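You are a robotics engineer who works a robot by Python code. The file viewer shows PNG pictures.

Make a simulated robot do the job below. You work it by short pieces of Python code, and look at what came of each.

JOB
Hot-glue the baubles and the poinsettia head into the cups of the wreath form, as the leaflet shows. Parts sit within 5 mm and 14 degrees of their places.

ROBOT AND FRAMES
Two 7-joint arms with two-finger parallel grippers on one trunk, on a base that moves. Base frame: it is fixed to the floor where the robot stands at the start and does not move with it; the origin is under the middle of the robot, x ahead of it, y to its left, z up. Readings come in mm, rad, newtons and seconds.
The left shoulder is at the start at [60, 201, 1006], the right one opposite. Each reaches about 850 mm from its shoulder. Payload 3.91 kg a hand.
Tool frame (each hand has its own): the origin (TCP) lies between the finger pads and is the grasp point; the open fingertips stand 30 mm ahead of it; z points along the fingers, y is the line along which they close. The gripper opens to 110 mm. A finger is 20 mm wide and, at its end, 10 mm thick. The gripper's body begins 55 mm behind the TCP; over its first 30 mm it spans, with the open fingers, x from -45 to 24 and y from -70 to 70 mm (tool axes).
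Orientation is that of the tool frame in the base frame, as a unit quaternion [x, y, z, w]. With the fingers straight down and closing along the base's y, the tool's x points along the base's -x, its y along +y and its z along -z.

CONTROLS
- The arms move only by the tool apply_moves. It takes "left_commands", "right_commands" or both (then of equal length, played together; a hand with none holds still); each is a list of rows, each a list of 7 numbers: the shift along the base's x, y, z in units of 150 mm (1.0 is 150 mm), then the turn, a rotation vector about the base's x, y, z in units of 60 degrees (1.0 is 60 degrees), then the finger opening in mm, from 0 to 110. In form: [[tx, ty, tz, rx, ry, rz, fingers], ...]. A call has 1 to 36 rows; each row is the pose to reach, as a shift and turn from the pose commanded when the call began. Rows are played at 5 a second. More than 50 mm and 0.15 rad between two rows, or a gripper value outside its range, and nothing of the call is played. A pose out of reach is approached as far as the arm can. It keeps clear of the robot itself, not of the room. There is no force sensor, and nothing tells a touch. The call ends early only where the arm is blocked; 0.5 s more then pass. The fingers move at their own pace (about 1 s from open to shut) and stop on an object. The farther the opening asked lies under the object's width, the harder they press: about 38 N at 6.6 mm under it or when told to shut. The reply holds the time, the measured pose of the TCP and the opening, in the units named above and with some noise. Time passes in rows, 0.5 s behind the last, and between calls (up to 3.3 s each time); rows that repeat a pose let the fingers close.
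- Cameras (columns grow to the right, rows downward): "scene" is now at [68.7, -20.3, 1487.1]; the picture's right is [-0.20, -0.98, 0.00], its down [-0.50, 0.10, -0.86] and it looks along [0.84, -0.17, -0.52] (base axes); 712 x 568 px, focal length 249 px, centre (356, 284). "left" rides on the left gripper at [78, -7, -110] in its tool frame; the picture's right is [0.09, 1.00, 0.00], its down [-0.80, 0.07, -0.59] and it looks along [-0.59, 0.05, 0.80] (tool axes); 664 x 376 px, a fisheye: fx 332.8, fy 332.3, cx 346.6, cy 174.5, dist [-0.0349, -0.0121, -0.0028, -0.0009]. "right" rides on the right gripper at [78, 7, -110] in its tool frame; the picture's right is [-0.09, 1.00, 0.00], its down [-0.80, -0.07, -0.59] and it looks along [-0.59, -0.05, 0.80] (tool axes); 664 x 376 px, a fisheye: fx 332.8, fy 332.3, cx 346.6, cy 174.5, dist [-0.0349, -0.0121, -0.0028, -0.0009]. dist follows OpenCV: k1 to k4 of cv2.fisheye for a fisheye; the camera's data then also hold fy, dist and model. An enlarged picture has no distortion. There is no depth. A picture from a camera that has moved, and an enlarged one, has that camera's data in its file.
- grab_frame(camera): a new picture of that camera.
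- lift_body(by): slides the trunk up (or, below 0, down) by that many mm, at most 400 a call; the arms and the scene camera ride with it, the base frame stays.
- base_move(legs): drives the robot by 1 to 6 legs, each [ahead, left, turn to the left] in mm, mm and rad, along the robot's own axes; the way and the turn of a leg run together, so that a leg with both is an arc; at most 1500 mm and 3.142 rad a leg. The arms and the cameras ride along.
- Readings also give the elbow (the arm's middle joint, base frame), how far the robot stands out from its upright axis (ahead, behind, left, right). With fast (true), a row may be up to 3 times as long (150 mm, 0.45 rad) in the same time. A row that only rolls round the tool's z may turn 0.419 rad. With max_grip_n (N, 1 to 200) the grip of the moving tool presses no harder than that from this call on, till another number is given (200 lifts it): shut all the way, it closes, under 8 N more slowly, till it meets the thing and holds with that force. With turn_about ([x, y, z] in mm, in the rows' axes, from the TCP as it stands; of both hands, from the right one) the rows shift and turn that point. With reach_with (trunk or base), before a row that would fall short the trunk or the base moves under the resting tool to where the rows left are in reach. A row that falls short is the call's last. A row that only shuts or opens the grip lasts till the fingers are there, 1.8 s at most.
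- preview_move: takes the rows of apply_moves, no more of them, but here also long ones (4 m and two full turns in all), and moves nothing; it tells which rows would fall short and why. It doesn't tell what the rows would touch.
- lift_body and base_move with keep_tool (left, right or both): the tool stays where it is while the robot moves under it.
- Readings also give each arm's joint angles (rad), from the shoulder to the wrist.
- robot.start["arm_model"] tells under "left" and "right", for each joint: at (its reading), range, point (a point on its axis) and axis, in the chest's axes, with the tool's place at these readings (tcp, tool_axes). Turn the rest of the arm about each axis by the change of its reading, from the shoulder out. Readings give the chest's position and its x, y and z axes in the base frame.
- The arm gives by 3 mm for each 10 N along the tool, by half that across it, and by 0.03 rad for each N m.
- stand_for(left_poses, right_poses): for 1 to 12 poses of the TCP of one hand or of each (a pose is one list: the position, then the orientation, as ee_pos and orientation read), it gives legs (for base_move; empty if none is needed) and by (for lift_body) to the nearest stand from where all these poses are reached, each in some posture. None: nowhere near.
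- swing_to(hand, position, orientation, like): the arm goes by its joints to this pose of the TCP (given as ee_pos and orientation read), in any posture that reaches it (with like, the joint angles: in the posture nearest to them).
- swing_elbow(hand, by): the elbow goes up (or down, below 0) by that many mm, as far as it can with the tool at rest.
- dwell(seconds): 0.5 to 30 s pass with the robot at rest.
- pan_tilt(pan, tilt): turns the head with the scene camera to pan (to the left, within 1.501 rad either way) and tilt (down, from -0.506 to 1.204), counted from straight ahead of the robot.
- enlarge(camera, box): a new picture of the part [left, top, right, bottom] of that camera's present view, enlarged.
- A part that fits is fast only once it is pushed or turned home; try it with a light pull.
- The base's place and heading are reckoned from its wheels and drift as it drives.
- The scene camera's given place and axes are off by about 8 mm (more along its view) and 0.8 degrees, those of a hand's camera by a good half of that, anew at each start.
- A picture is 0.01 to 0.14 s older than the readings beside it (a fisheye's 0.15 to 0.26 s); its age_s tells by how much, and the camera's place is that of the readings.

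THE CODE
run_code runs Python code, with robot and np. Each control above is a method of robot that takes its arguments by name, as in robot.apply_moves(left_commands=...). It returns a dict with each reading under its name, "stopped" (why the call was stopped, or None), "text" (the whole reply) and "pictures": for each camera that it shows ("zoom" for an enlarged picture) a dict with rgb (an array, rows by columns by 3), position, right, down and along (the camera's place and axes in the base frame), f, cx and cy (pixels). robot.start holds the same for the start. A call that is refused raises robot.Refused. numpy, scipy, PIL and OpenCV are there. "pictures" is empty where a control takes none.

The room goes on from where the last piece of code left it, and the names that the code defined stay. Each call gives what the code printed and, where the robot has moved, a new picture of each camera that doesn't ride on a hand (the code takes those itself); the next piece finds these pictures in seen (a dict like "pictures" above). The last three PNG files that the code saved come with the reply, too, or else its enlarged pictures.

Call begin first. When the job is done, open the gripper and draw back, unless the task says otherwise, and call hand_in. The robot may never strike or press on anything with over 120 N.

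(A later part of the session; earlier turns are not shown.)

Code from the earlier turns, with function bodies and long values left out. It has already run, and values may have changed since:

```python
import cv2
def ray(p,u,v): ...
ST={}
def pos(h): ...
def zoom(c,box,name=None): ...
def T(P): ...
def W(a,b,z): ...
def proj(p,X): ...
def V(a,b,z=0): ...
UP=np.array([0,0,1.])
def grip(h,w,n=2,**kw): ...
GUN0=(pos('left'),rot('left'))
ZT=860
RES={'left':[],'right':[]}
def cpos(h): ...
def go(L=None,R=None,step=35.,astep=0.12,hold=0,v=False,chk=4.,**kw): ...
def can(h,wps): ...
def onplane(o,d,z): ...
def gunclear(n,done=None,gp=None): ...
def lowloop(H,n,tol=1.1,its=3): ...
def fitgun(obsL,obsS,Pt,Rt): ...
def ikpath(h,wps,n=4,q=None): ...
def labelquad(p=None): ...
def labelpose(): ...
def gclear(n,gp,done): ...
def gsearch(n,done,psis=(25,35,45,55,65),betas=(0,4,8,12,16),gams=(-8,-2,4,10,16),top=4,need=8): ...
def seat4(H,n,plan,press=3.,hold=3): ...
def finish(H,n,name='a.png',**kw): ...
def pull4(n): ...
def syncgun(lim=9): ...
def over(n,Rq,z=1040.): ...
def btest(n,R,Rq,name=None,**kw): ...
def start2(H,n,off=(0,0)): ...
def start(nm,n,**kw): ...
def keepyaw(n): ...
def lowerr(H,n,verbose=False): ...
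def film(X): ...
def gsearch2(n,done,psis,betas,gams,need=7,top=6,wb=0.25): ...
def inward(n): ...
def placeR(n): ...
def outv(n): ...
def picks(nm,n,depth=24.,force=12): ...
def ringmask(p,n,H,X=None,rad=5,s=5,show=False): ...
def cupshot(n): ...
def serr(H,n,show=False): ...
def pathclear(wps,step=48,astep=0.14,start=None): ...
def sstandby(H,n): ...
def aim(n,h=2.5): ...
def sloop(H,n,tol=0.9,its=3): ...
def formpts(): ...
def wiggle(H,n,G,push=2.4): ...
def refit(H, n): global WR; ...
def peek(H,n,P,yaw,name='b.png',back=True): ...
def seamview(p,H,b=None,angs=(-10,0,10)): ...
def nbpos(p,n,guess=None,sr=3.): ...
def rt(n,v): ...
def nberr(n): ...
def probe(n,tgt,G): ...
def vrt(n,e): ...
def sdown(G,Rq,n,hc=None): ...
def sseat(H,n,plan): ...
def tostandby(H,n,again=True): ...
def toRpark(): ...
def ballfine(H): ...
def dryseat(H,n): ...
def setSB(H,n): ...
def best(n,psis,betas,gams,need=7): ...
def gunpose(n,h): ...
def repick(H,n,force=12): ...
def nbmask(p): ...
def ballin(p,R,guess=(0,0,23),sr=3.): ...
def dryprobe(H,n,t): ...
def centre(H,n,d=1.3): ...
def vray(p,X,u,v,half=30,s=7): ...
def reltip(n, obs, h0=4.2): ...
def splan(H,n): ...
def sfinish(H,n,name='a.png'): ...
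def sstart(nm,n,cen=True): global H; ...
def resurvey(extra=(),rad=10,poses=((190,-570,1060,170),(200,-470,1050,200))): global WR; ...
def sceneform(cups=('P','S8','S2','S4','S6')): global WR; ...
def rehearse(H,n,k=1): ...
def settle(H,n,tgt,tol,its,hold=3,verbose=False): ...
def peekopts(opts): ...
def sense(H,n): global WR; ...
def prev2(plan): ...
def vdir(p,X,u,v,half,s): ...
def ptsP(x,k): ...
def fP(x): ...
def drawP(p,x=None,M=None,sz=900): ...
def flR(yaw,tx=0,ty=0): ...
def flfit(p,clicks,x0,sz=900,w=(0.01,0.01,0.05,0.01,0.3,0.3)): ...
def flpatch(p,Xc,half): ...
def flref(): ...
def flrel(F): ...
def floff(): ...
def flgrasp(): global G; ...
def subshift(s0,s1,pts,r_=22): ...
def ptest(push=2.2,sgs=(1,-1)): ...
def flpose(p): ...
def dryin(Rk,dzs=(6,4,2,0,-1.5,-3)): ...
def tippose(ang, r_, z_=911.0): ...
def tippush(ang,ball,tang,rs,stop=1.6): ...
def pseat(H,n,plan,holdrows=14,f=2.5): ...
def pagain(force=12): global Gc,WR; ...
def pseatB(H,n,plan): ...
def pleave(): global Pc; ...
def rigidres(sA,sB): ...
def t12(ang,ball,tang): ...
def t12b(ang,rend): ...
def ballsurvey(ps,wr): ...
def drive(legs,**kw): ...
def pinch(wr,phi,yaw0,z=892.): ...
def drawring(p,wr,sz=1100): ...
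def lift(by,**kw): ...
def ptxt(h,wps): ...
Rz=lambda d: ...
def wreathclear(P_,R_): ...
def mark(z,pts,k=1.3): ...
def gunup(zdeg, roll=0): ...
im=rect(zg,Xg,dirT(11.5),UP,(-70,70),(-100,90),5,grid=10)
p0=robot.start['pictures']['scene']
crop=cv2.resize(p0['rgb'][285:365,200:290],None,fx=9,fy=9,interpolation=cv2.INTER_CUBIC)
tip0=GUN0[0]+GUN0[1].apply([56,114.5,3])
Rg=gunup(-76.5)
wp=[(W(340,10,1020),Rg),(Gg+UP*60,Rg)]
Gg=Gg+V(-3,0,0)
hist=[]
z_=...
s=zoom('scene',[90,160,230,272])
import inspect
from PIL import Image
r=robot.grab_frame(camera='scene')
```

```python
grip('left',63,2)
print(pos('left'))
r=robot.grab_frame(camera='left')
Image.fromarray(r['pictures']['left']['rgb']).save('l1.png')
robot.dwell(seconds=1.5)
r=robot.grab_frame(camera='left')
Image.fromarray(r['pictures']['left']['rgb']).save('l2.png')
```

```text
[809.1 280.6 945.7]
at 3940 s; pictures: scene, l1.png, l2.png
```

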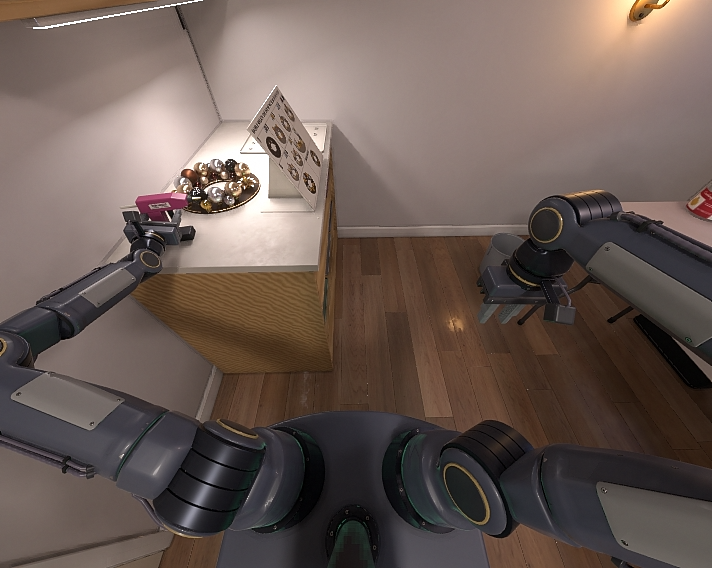

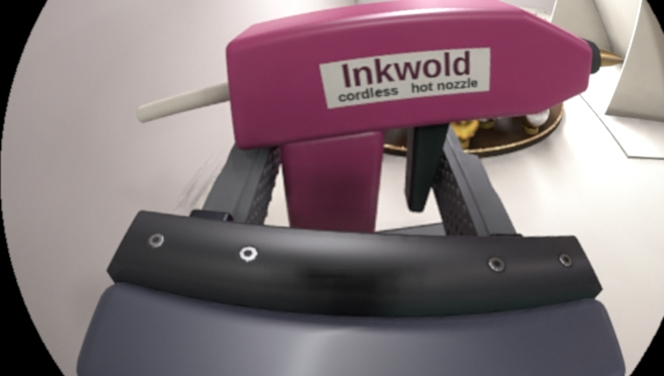

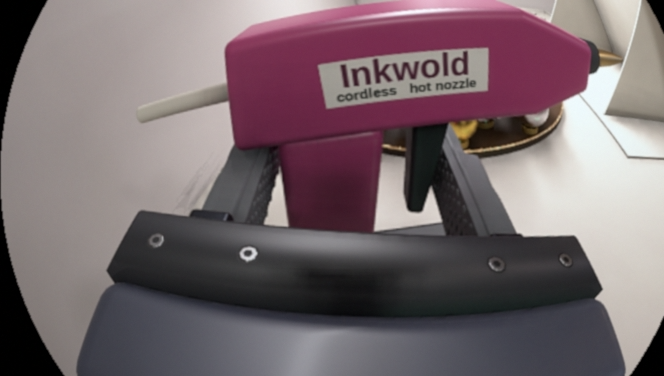

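```python
grip('left',70,2)
r=robot.grab_frame(camera='left')
Image.fromarray(r['pictures']['left']['rgb']).save('l1.png')
grip('left',78,2)
robot.dwell(seconds=1.0)
r=robot.grab_frame(camera='left')
Image.fromarray(r['pictures']['left']['rgb']).save('l2.png')
print(pos('left'))
```

```text
[808.2 281.7 945.7]
at 3942 s; pictures: scene, l1.png, l2.png
```

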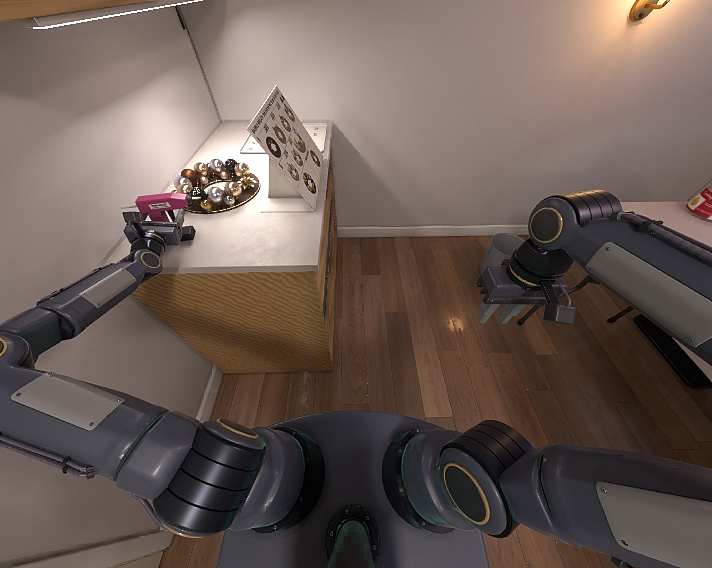

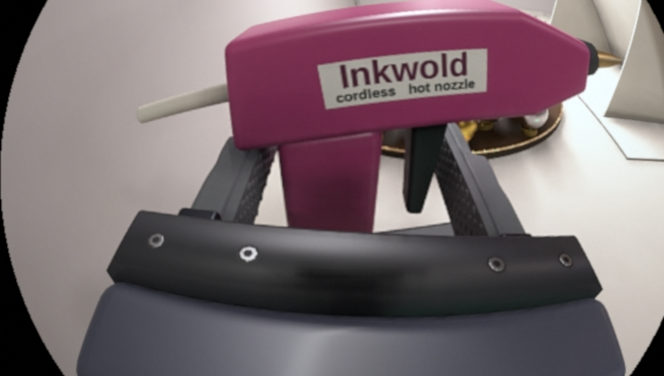

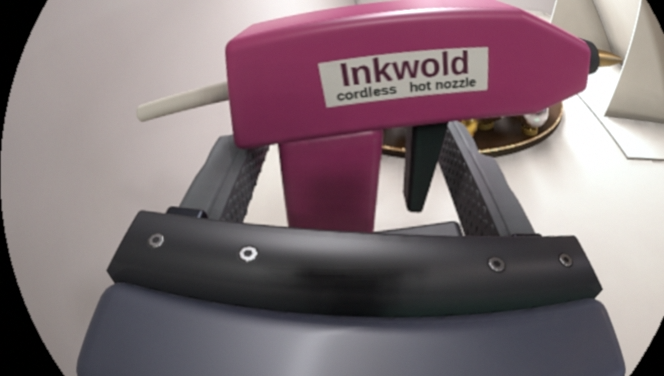

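```python
p0=cpos('left').copy()
go(L=[(p0-Rg.apply([0,0,25]),Rg)],step=4,hold=1,chk=9)
r=robot.grab_frame(camera='left')
Image.fromarray(r['pictures']['left']['rgb']).save('l1.png')
print(pos('left'),cpos('left'))
```

```text
[787.4 297.6 944.1] [790.39023541 296.73928875 945.3       ]
at 3944 s; pictures: scene, l1.png
```

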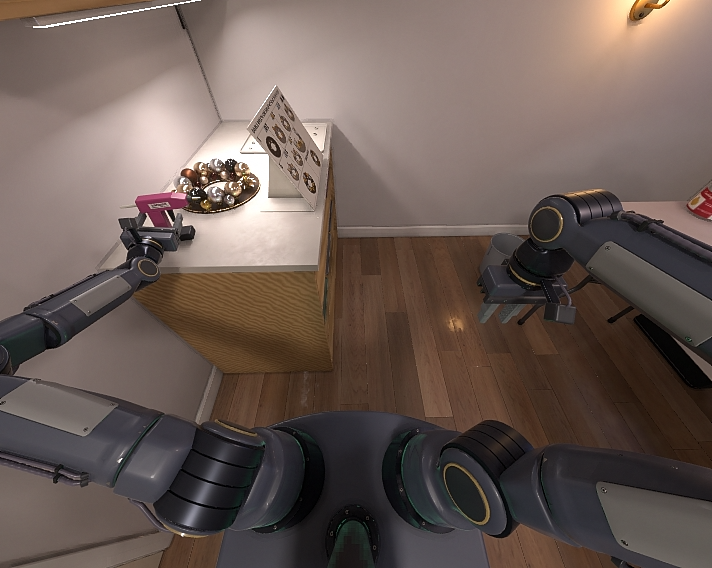

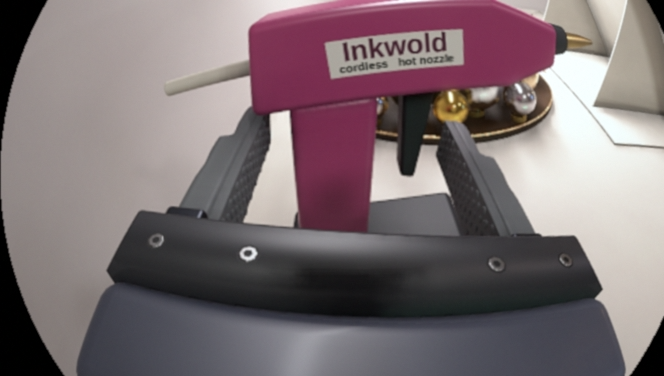

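```python
r=robot.dwell(seconds=0.5)
print(r['text'][:2500])
s=seen['scene']
def ray_(p,u,v):
    d=np.array(p['along'])+np.array(p['right'])*(u-p['cx'])/p['f']+np.array(p['down'])*(v-p['cy'])/p['f']
    return np.array(p['position']),d
for (u,v) in [(222,376),(210,422),(160,558)]:
    o,d=ray_(s,u,v); P=o+d*(-o[2]/d[2]); print(P, T(P))
for (u,v) in [(222,122),(135,262),(128,272),(318,266),(331,122)]:
    o,d=ray_(s,u,v); P=o+d*((865-o[2])/d[2]); print((u,v),P, T(P))
print(T(pos('left')))
```

```text
time_s: 3944.8
left_ee_pos: [787.6, 297.8, 944.1]
left_orientation: [0.636, -0.306, 0.692, 0.151]
left_grip_width: 78.1
left_joint angles: [1.239, 0.819, 0.963, 1.485, -0.623, -0.445, 2.494]
left_elbow: [436.5, 637.2, 1069.5]
right_ee_pos: [-55.1, 24.1, 989.2]
right_orientation: [0.43, 0.903, 0.002, -0.001]
right_grip_width: 30.3
right_joint angles: [-0.405, -0.202, -0.255, 1.957, -0.396, 1.45, 0.229]
right_elbow: [-306.4, 212.6, 1233.0]
trunk travel left (down, up): [-374.0, 216.0]
robot x, y, heading: [-38.9, 430.6, -0.883]
stands out: [669.0, 287.0, 609.0, 408.0]
chest position: [-36.9, 428.3, 929.3]
chest axes: [[0.6373, -0.7706, -0.0012], [0.7706, 0.6373, -0.0007], [0.0013, -0.0005, 1.0]]
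head pan, tilt: [-0.002, 0.901]
[844.95952054 506.05808659   0.        ] [643.27156579  47.1748843    0.        ]
[691.47512099 667.85056085   0.        ] [625.03512722 269.43981167   0.        ]
[ 420.10753884 1033.22762058    0.        ] [642.49472622 724.23198709   0.        ]
(222, 122) [1520.87673822 -324.21912965  865.        ] [  649.7846465 -1023.4239765   865.       ]
(135, 262) [784.28590072 410.88363852 865.        ] [536.34963849  11.02014506 865.        ]
(128, 272) [759.36261016 438.76670408 865.        ] [534.3976071   48.36750548 865.        ]
(318, 266) [375.77344043  93.17050716 865.        ] [ 18.90011002  19.38970443 865.        ]
(331, 122) [1067.82664698 -699.44728227  865.        ] [   61.58611983 -1031.97060744   865.        ]
[467.79261463 -79.21740173 944.1       ]
at 3945 s; pictures: scene
```

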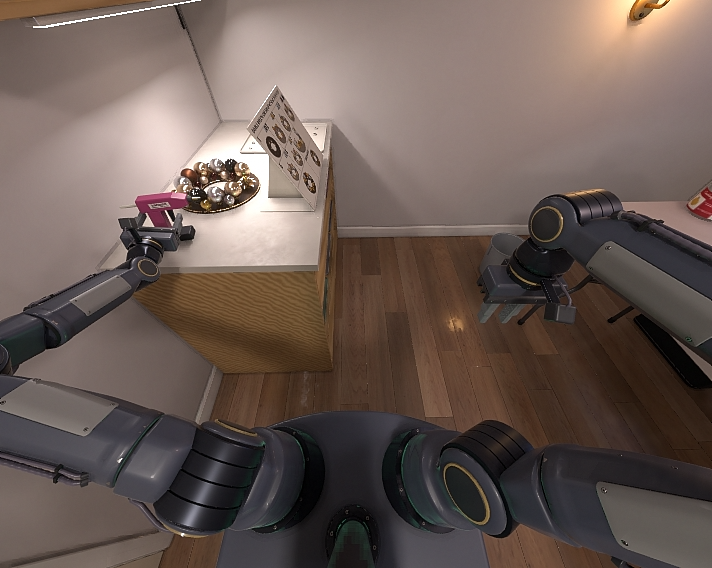

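```python
print(T(np.array(r['left_elbow'])))
p1=cpos('left').copy()
go(L=[(p1-Rg.apply([0,0,45]),Rg)],step=6,hold=1,chk=9)
r=robot.dwell(seconds=0.5)
print(T(np.array(r['left_elbow'])), T(pos('left')))
q=robot.grab_frame(camera='left')
Image.fromarray(q['pictures']['left']['rgb']).save('l1.png')
```

```text
[ 407.11757707  405.32104857 1069.5       ]
[ 404.74511216  444.18300182 1084.9       ] [456.10608078 -36.45953781 944.9       ]
at 3947 s; pictures: scene, l1.png
```

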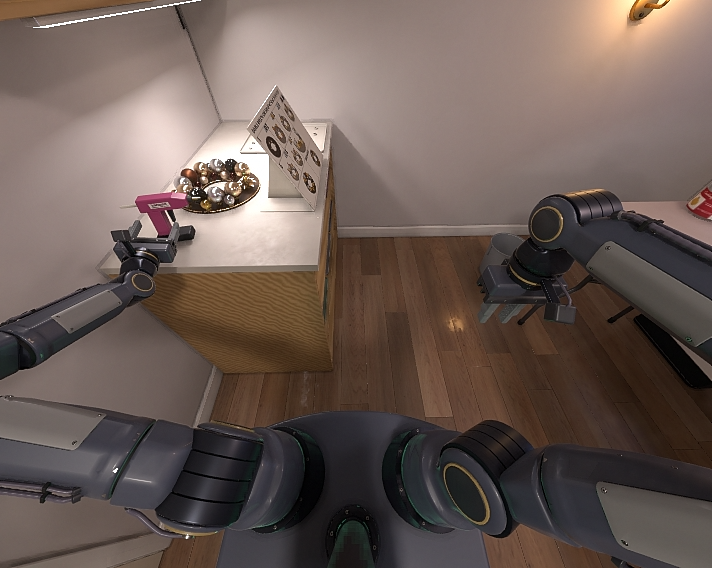

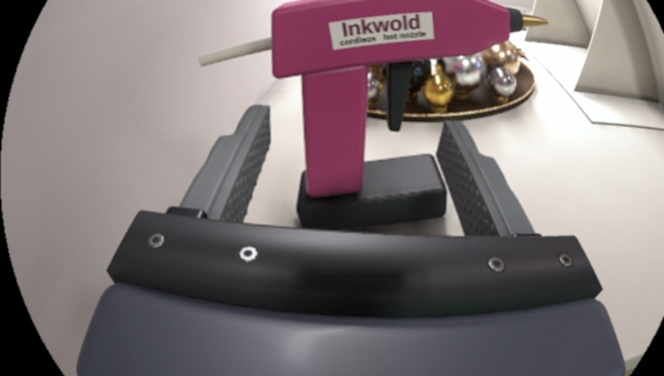

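```python
p2=cpos('left').copy()
tg=[(p2-Rg.apply([0,0,60]),Rg),(p2-Rg.apply([0,0,130])+np.array([0,0,50]),Rg)]
try: print(can(L=tg))
except Exception as e: print('can',e)
go(L=tg,step=12,hold=1,chk=12)
r=robot.dwell(seconds=0.5)
print(T(np.array(r['left_elbow'])), T(pos('left')))
q=robot.grab_frame(camera='left')
Image.fromarray(q['pictures']['left']['rgb']).save('l1.png')
z=robot.enlarge(camera='scene',box=[110,140,280,276])
Image.fromarray(z['pictures']['zoom']['rgb']).save('z1.png')
```

```text
can can() got an unexpected keyword argument 'L'
[ 346.90219941  554.33365976 1158.8       ] [426.22692353  89.95852246 995.2       ]
at 3951 s; pictures: scene, l1.png, z1.png
```

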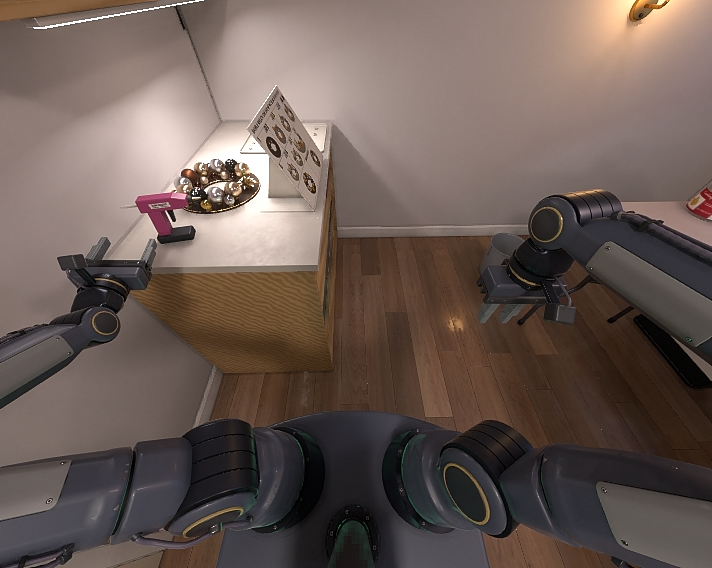

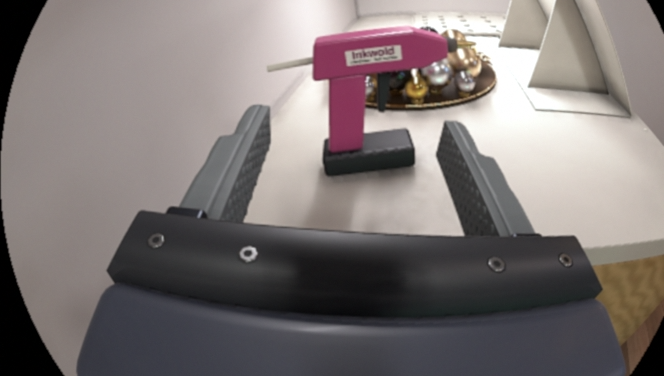

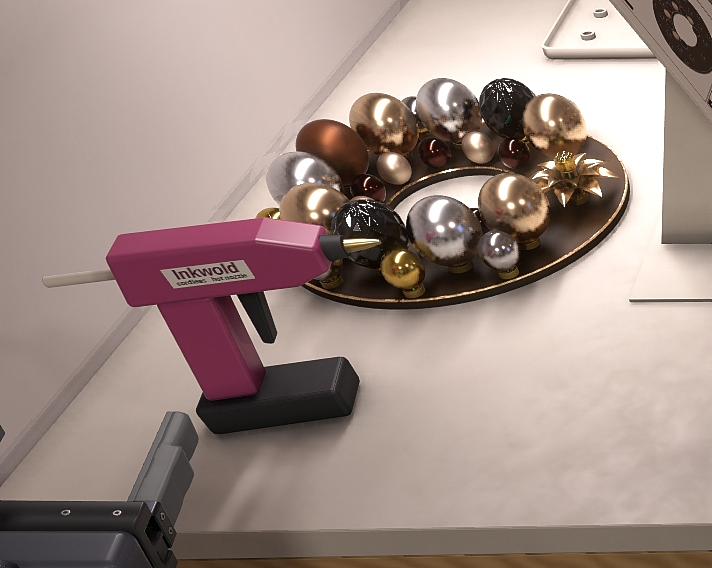

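```python
st=robot.start['pictures']['scene']
Image.fromarray(st['rgb']).save('st.png')
zp=z['pictures']['zoom']
for nm,(u,v) in dict(heel_near=(213,433),toe_near=(353,414)).items():
    o,d=ray_(zp,u,v); P=o+d*((865-o[2])/d[2]); print(nm,P,T(P))
# table near edge (left end) and front corner in the same view
for (u,v) in [(300,532),(700,524)]:
    o,d=ray_(zp,u,v); P=o+d*((865-o[2])/d[2]); print('edge',T(P))
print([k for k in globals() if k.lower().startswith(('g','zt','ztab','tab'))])
r=robot.apply_moves(left_commands=[[0,0,0,0,0,0,100]]*5,right_commands=[[0,0,0,0,0,0,90]]*5)
print(r['left_grip_width'],r['right_grip_width'])
z2=robot.enlarge(camera='scene',box=[160,145,275,235])
Image.fromarray(z2['pictures']['zoom']['rgb']).save('z2.png')
```

```text
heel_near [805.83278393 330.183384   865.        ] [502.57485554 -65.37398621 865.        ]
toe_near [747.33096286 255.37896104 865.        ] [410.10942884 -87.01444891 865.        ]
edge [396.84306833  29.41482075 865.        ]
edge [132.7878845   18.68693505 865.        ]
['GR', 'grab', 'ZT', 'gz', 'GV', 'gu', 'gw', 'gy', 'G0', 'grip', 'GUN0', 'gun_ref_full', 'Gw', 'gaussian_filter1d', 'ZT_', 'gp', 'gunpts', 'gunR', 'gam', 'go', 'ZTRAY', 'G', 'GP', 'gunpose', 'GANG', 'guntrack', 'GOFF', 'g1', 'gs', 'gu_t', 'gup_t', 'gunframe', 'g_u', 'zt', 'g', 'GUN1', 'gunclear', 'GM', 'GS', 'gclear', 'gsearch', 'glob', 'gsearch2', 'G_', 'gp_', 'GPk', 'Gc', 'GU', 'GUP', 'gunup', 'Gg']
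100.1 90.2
at 3954 s; pictures: scene, st.png, z2.png
```

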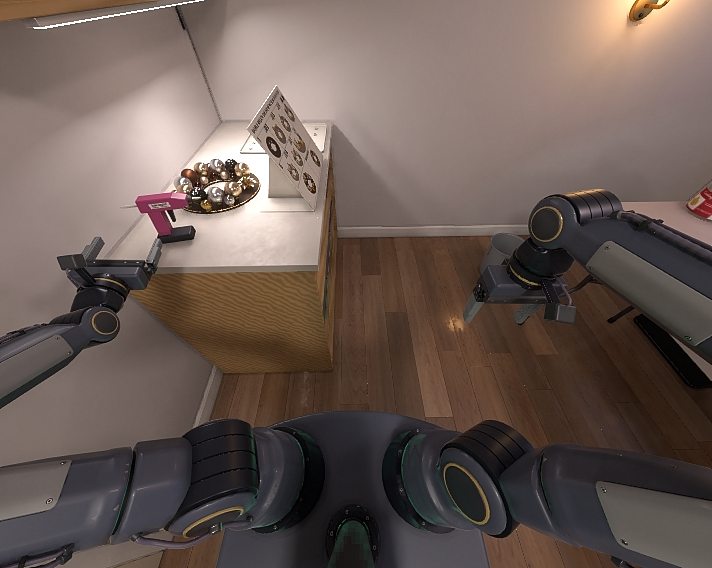

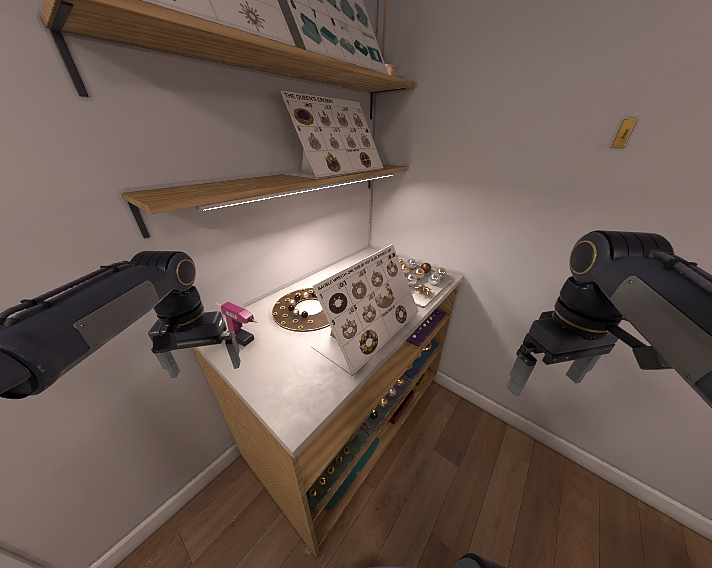

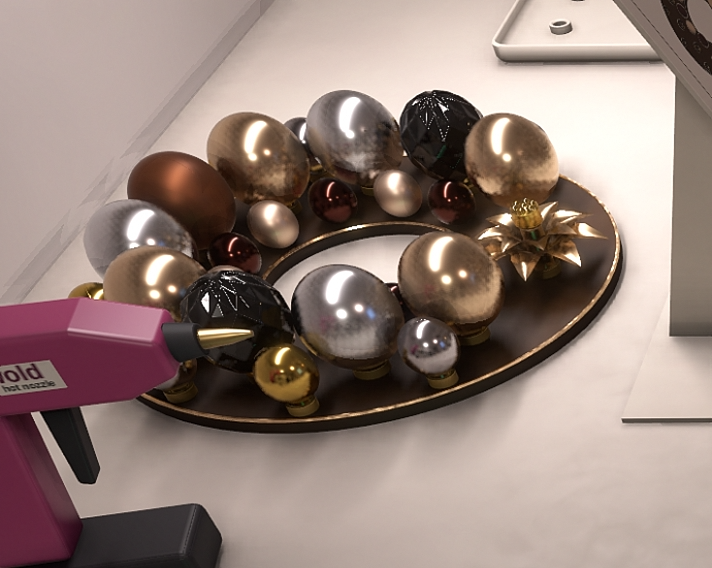

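```python
print(ZT, GUN0 if np.size(GUN0)<20 else type(GUN0))
import cv2
def proj_(p,P):
    d=np.array(P)-np.array(p['position'])
    return p['cx']+p['f']*d@np.array(p['right'])/(d@np.array(p['along'])), p['cy']+p['f']*d@np.array(p['down'])/(d@np.array(p['along']))
im=cv2.resize(st['rgb'][285:365,200:290],None,fx=9,fy=9,interpolation=cv2.INTER_CUBIC).copy()
for nm,(u,v) in dict(heel_near=(213,433),toe_near=(353,414)).items():
    o,d=ray_(zp,u,v); P=o+d*((ZT-o[2])/d[2]); t=T(P)
    Q=W(t[0]-20,t[1]-14,ZT)
    uu,vv=proj_(st,Q); print(nm,t,uu,vv)
    cv2.circle(im,(int((uu-200+0.5)*9),int((vv-285+0.5)*9)),5,(0,255,0),2)
for (u,v) in [(244,345),(255,337)]:
    o,d=ray_(st,u,v); P=o+d*((ZT-o[2])/d[2]); print('start',T(P))
Image.fromarray(im).save('cmp.png')
```

```text
Traceback (most recent call last):
  File "code354", line 1, in <module>
    print(ZT, GUN0 if np.size(GUN0)<20 else type(GUN0))
                      ~~~~~~~^^^^^^
ValueError: setting an array element with a sequence. The requested array has an inhomogeneous shape after 1 dimensions. The detected shape was (2,) + inhomogeneous part.
at 3954 s; pictures: none, as the robot has not moved
```

```python
print(ZT)
import cv2
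def proj_(p,P):
    d=np.array(P)-np.array(p['position'])
    return p['cx']+p['f']*d@np.array(p['right'])/(d@np.array(p['along'])), p['cy']+p['f']*d@np.array(p['down'])/(d@np.array(p['along']))
im=cv2.resize(st['rgb'][285:365,200:290],None,fx=9,fy=9,interpolation=cv2.INTER_CUBIC).copy()
for nm,(u,v) in dict(heel_near=(213,433),toe_near=(353,414)).items():
    o,d=ray_(zp,u,v); P=o+d*((ZT-o[2])/d[2]); t=T(P)
    Q=W(t[0]-20,t[1]-14,ZT)
    uu,vv=proj_(st,Q); print(nm,t,uu,vv)
    cv2.circle(im,(int((uu-200+0.5)*9),int((vv-285+0.5)*9)),5,(0,255,0),2)
for (u,v) in [(244,345),(255,337)]:
    o,d=ray_(st,u,v); P=o+d*((ZT-o[2])/d[2]); print('start',T(P))
Image.fromarray(im).save('cmp.png')
```

```text
860
heel_near [508.36960449 -70.76669313 860.        ] 224.21069661593123 339.91793205322847
toe_near [415.00383282 -92.61787114 860.        ] 243.7361004364122 348.75900286367744
start [ 410.8812478  -116.45961568  860.        ]
start [ 417.45958992 -162.66026984  860.        ]
at 3954 s; pictures: cmp.png
```

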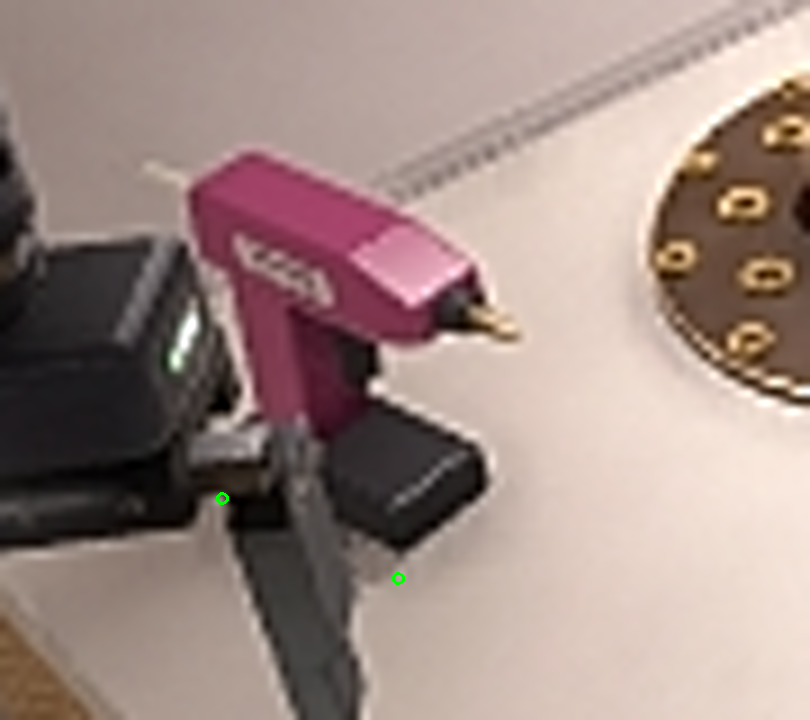

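Request:
hand_in()

```text
Handed in.
```

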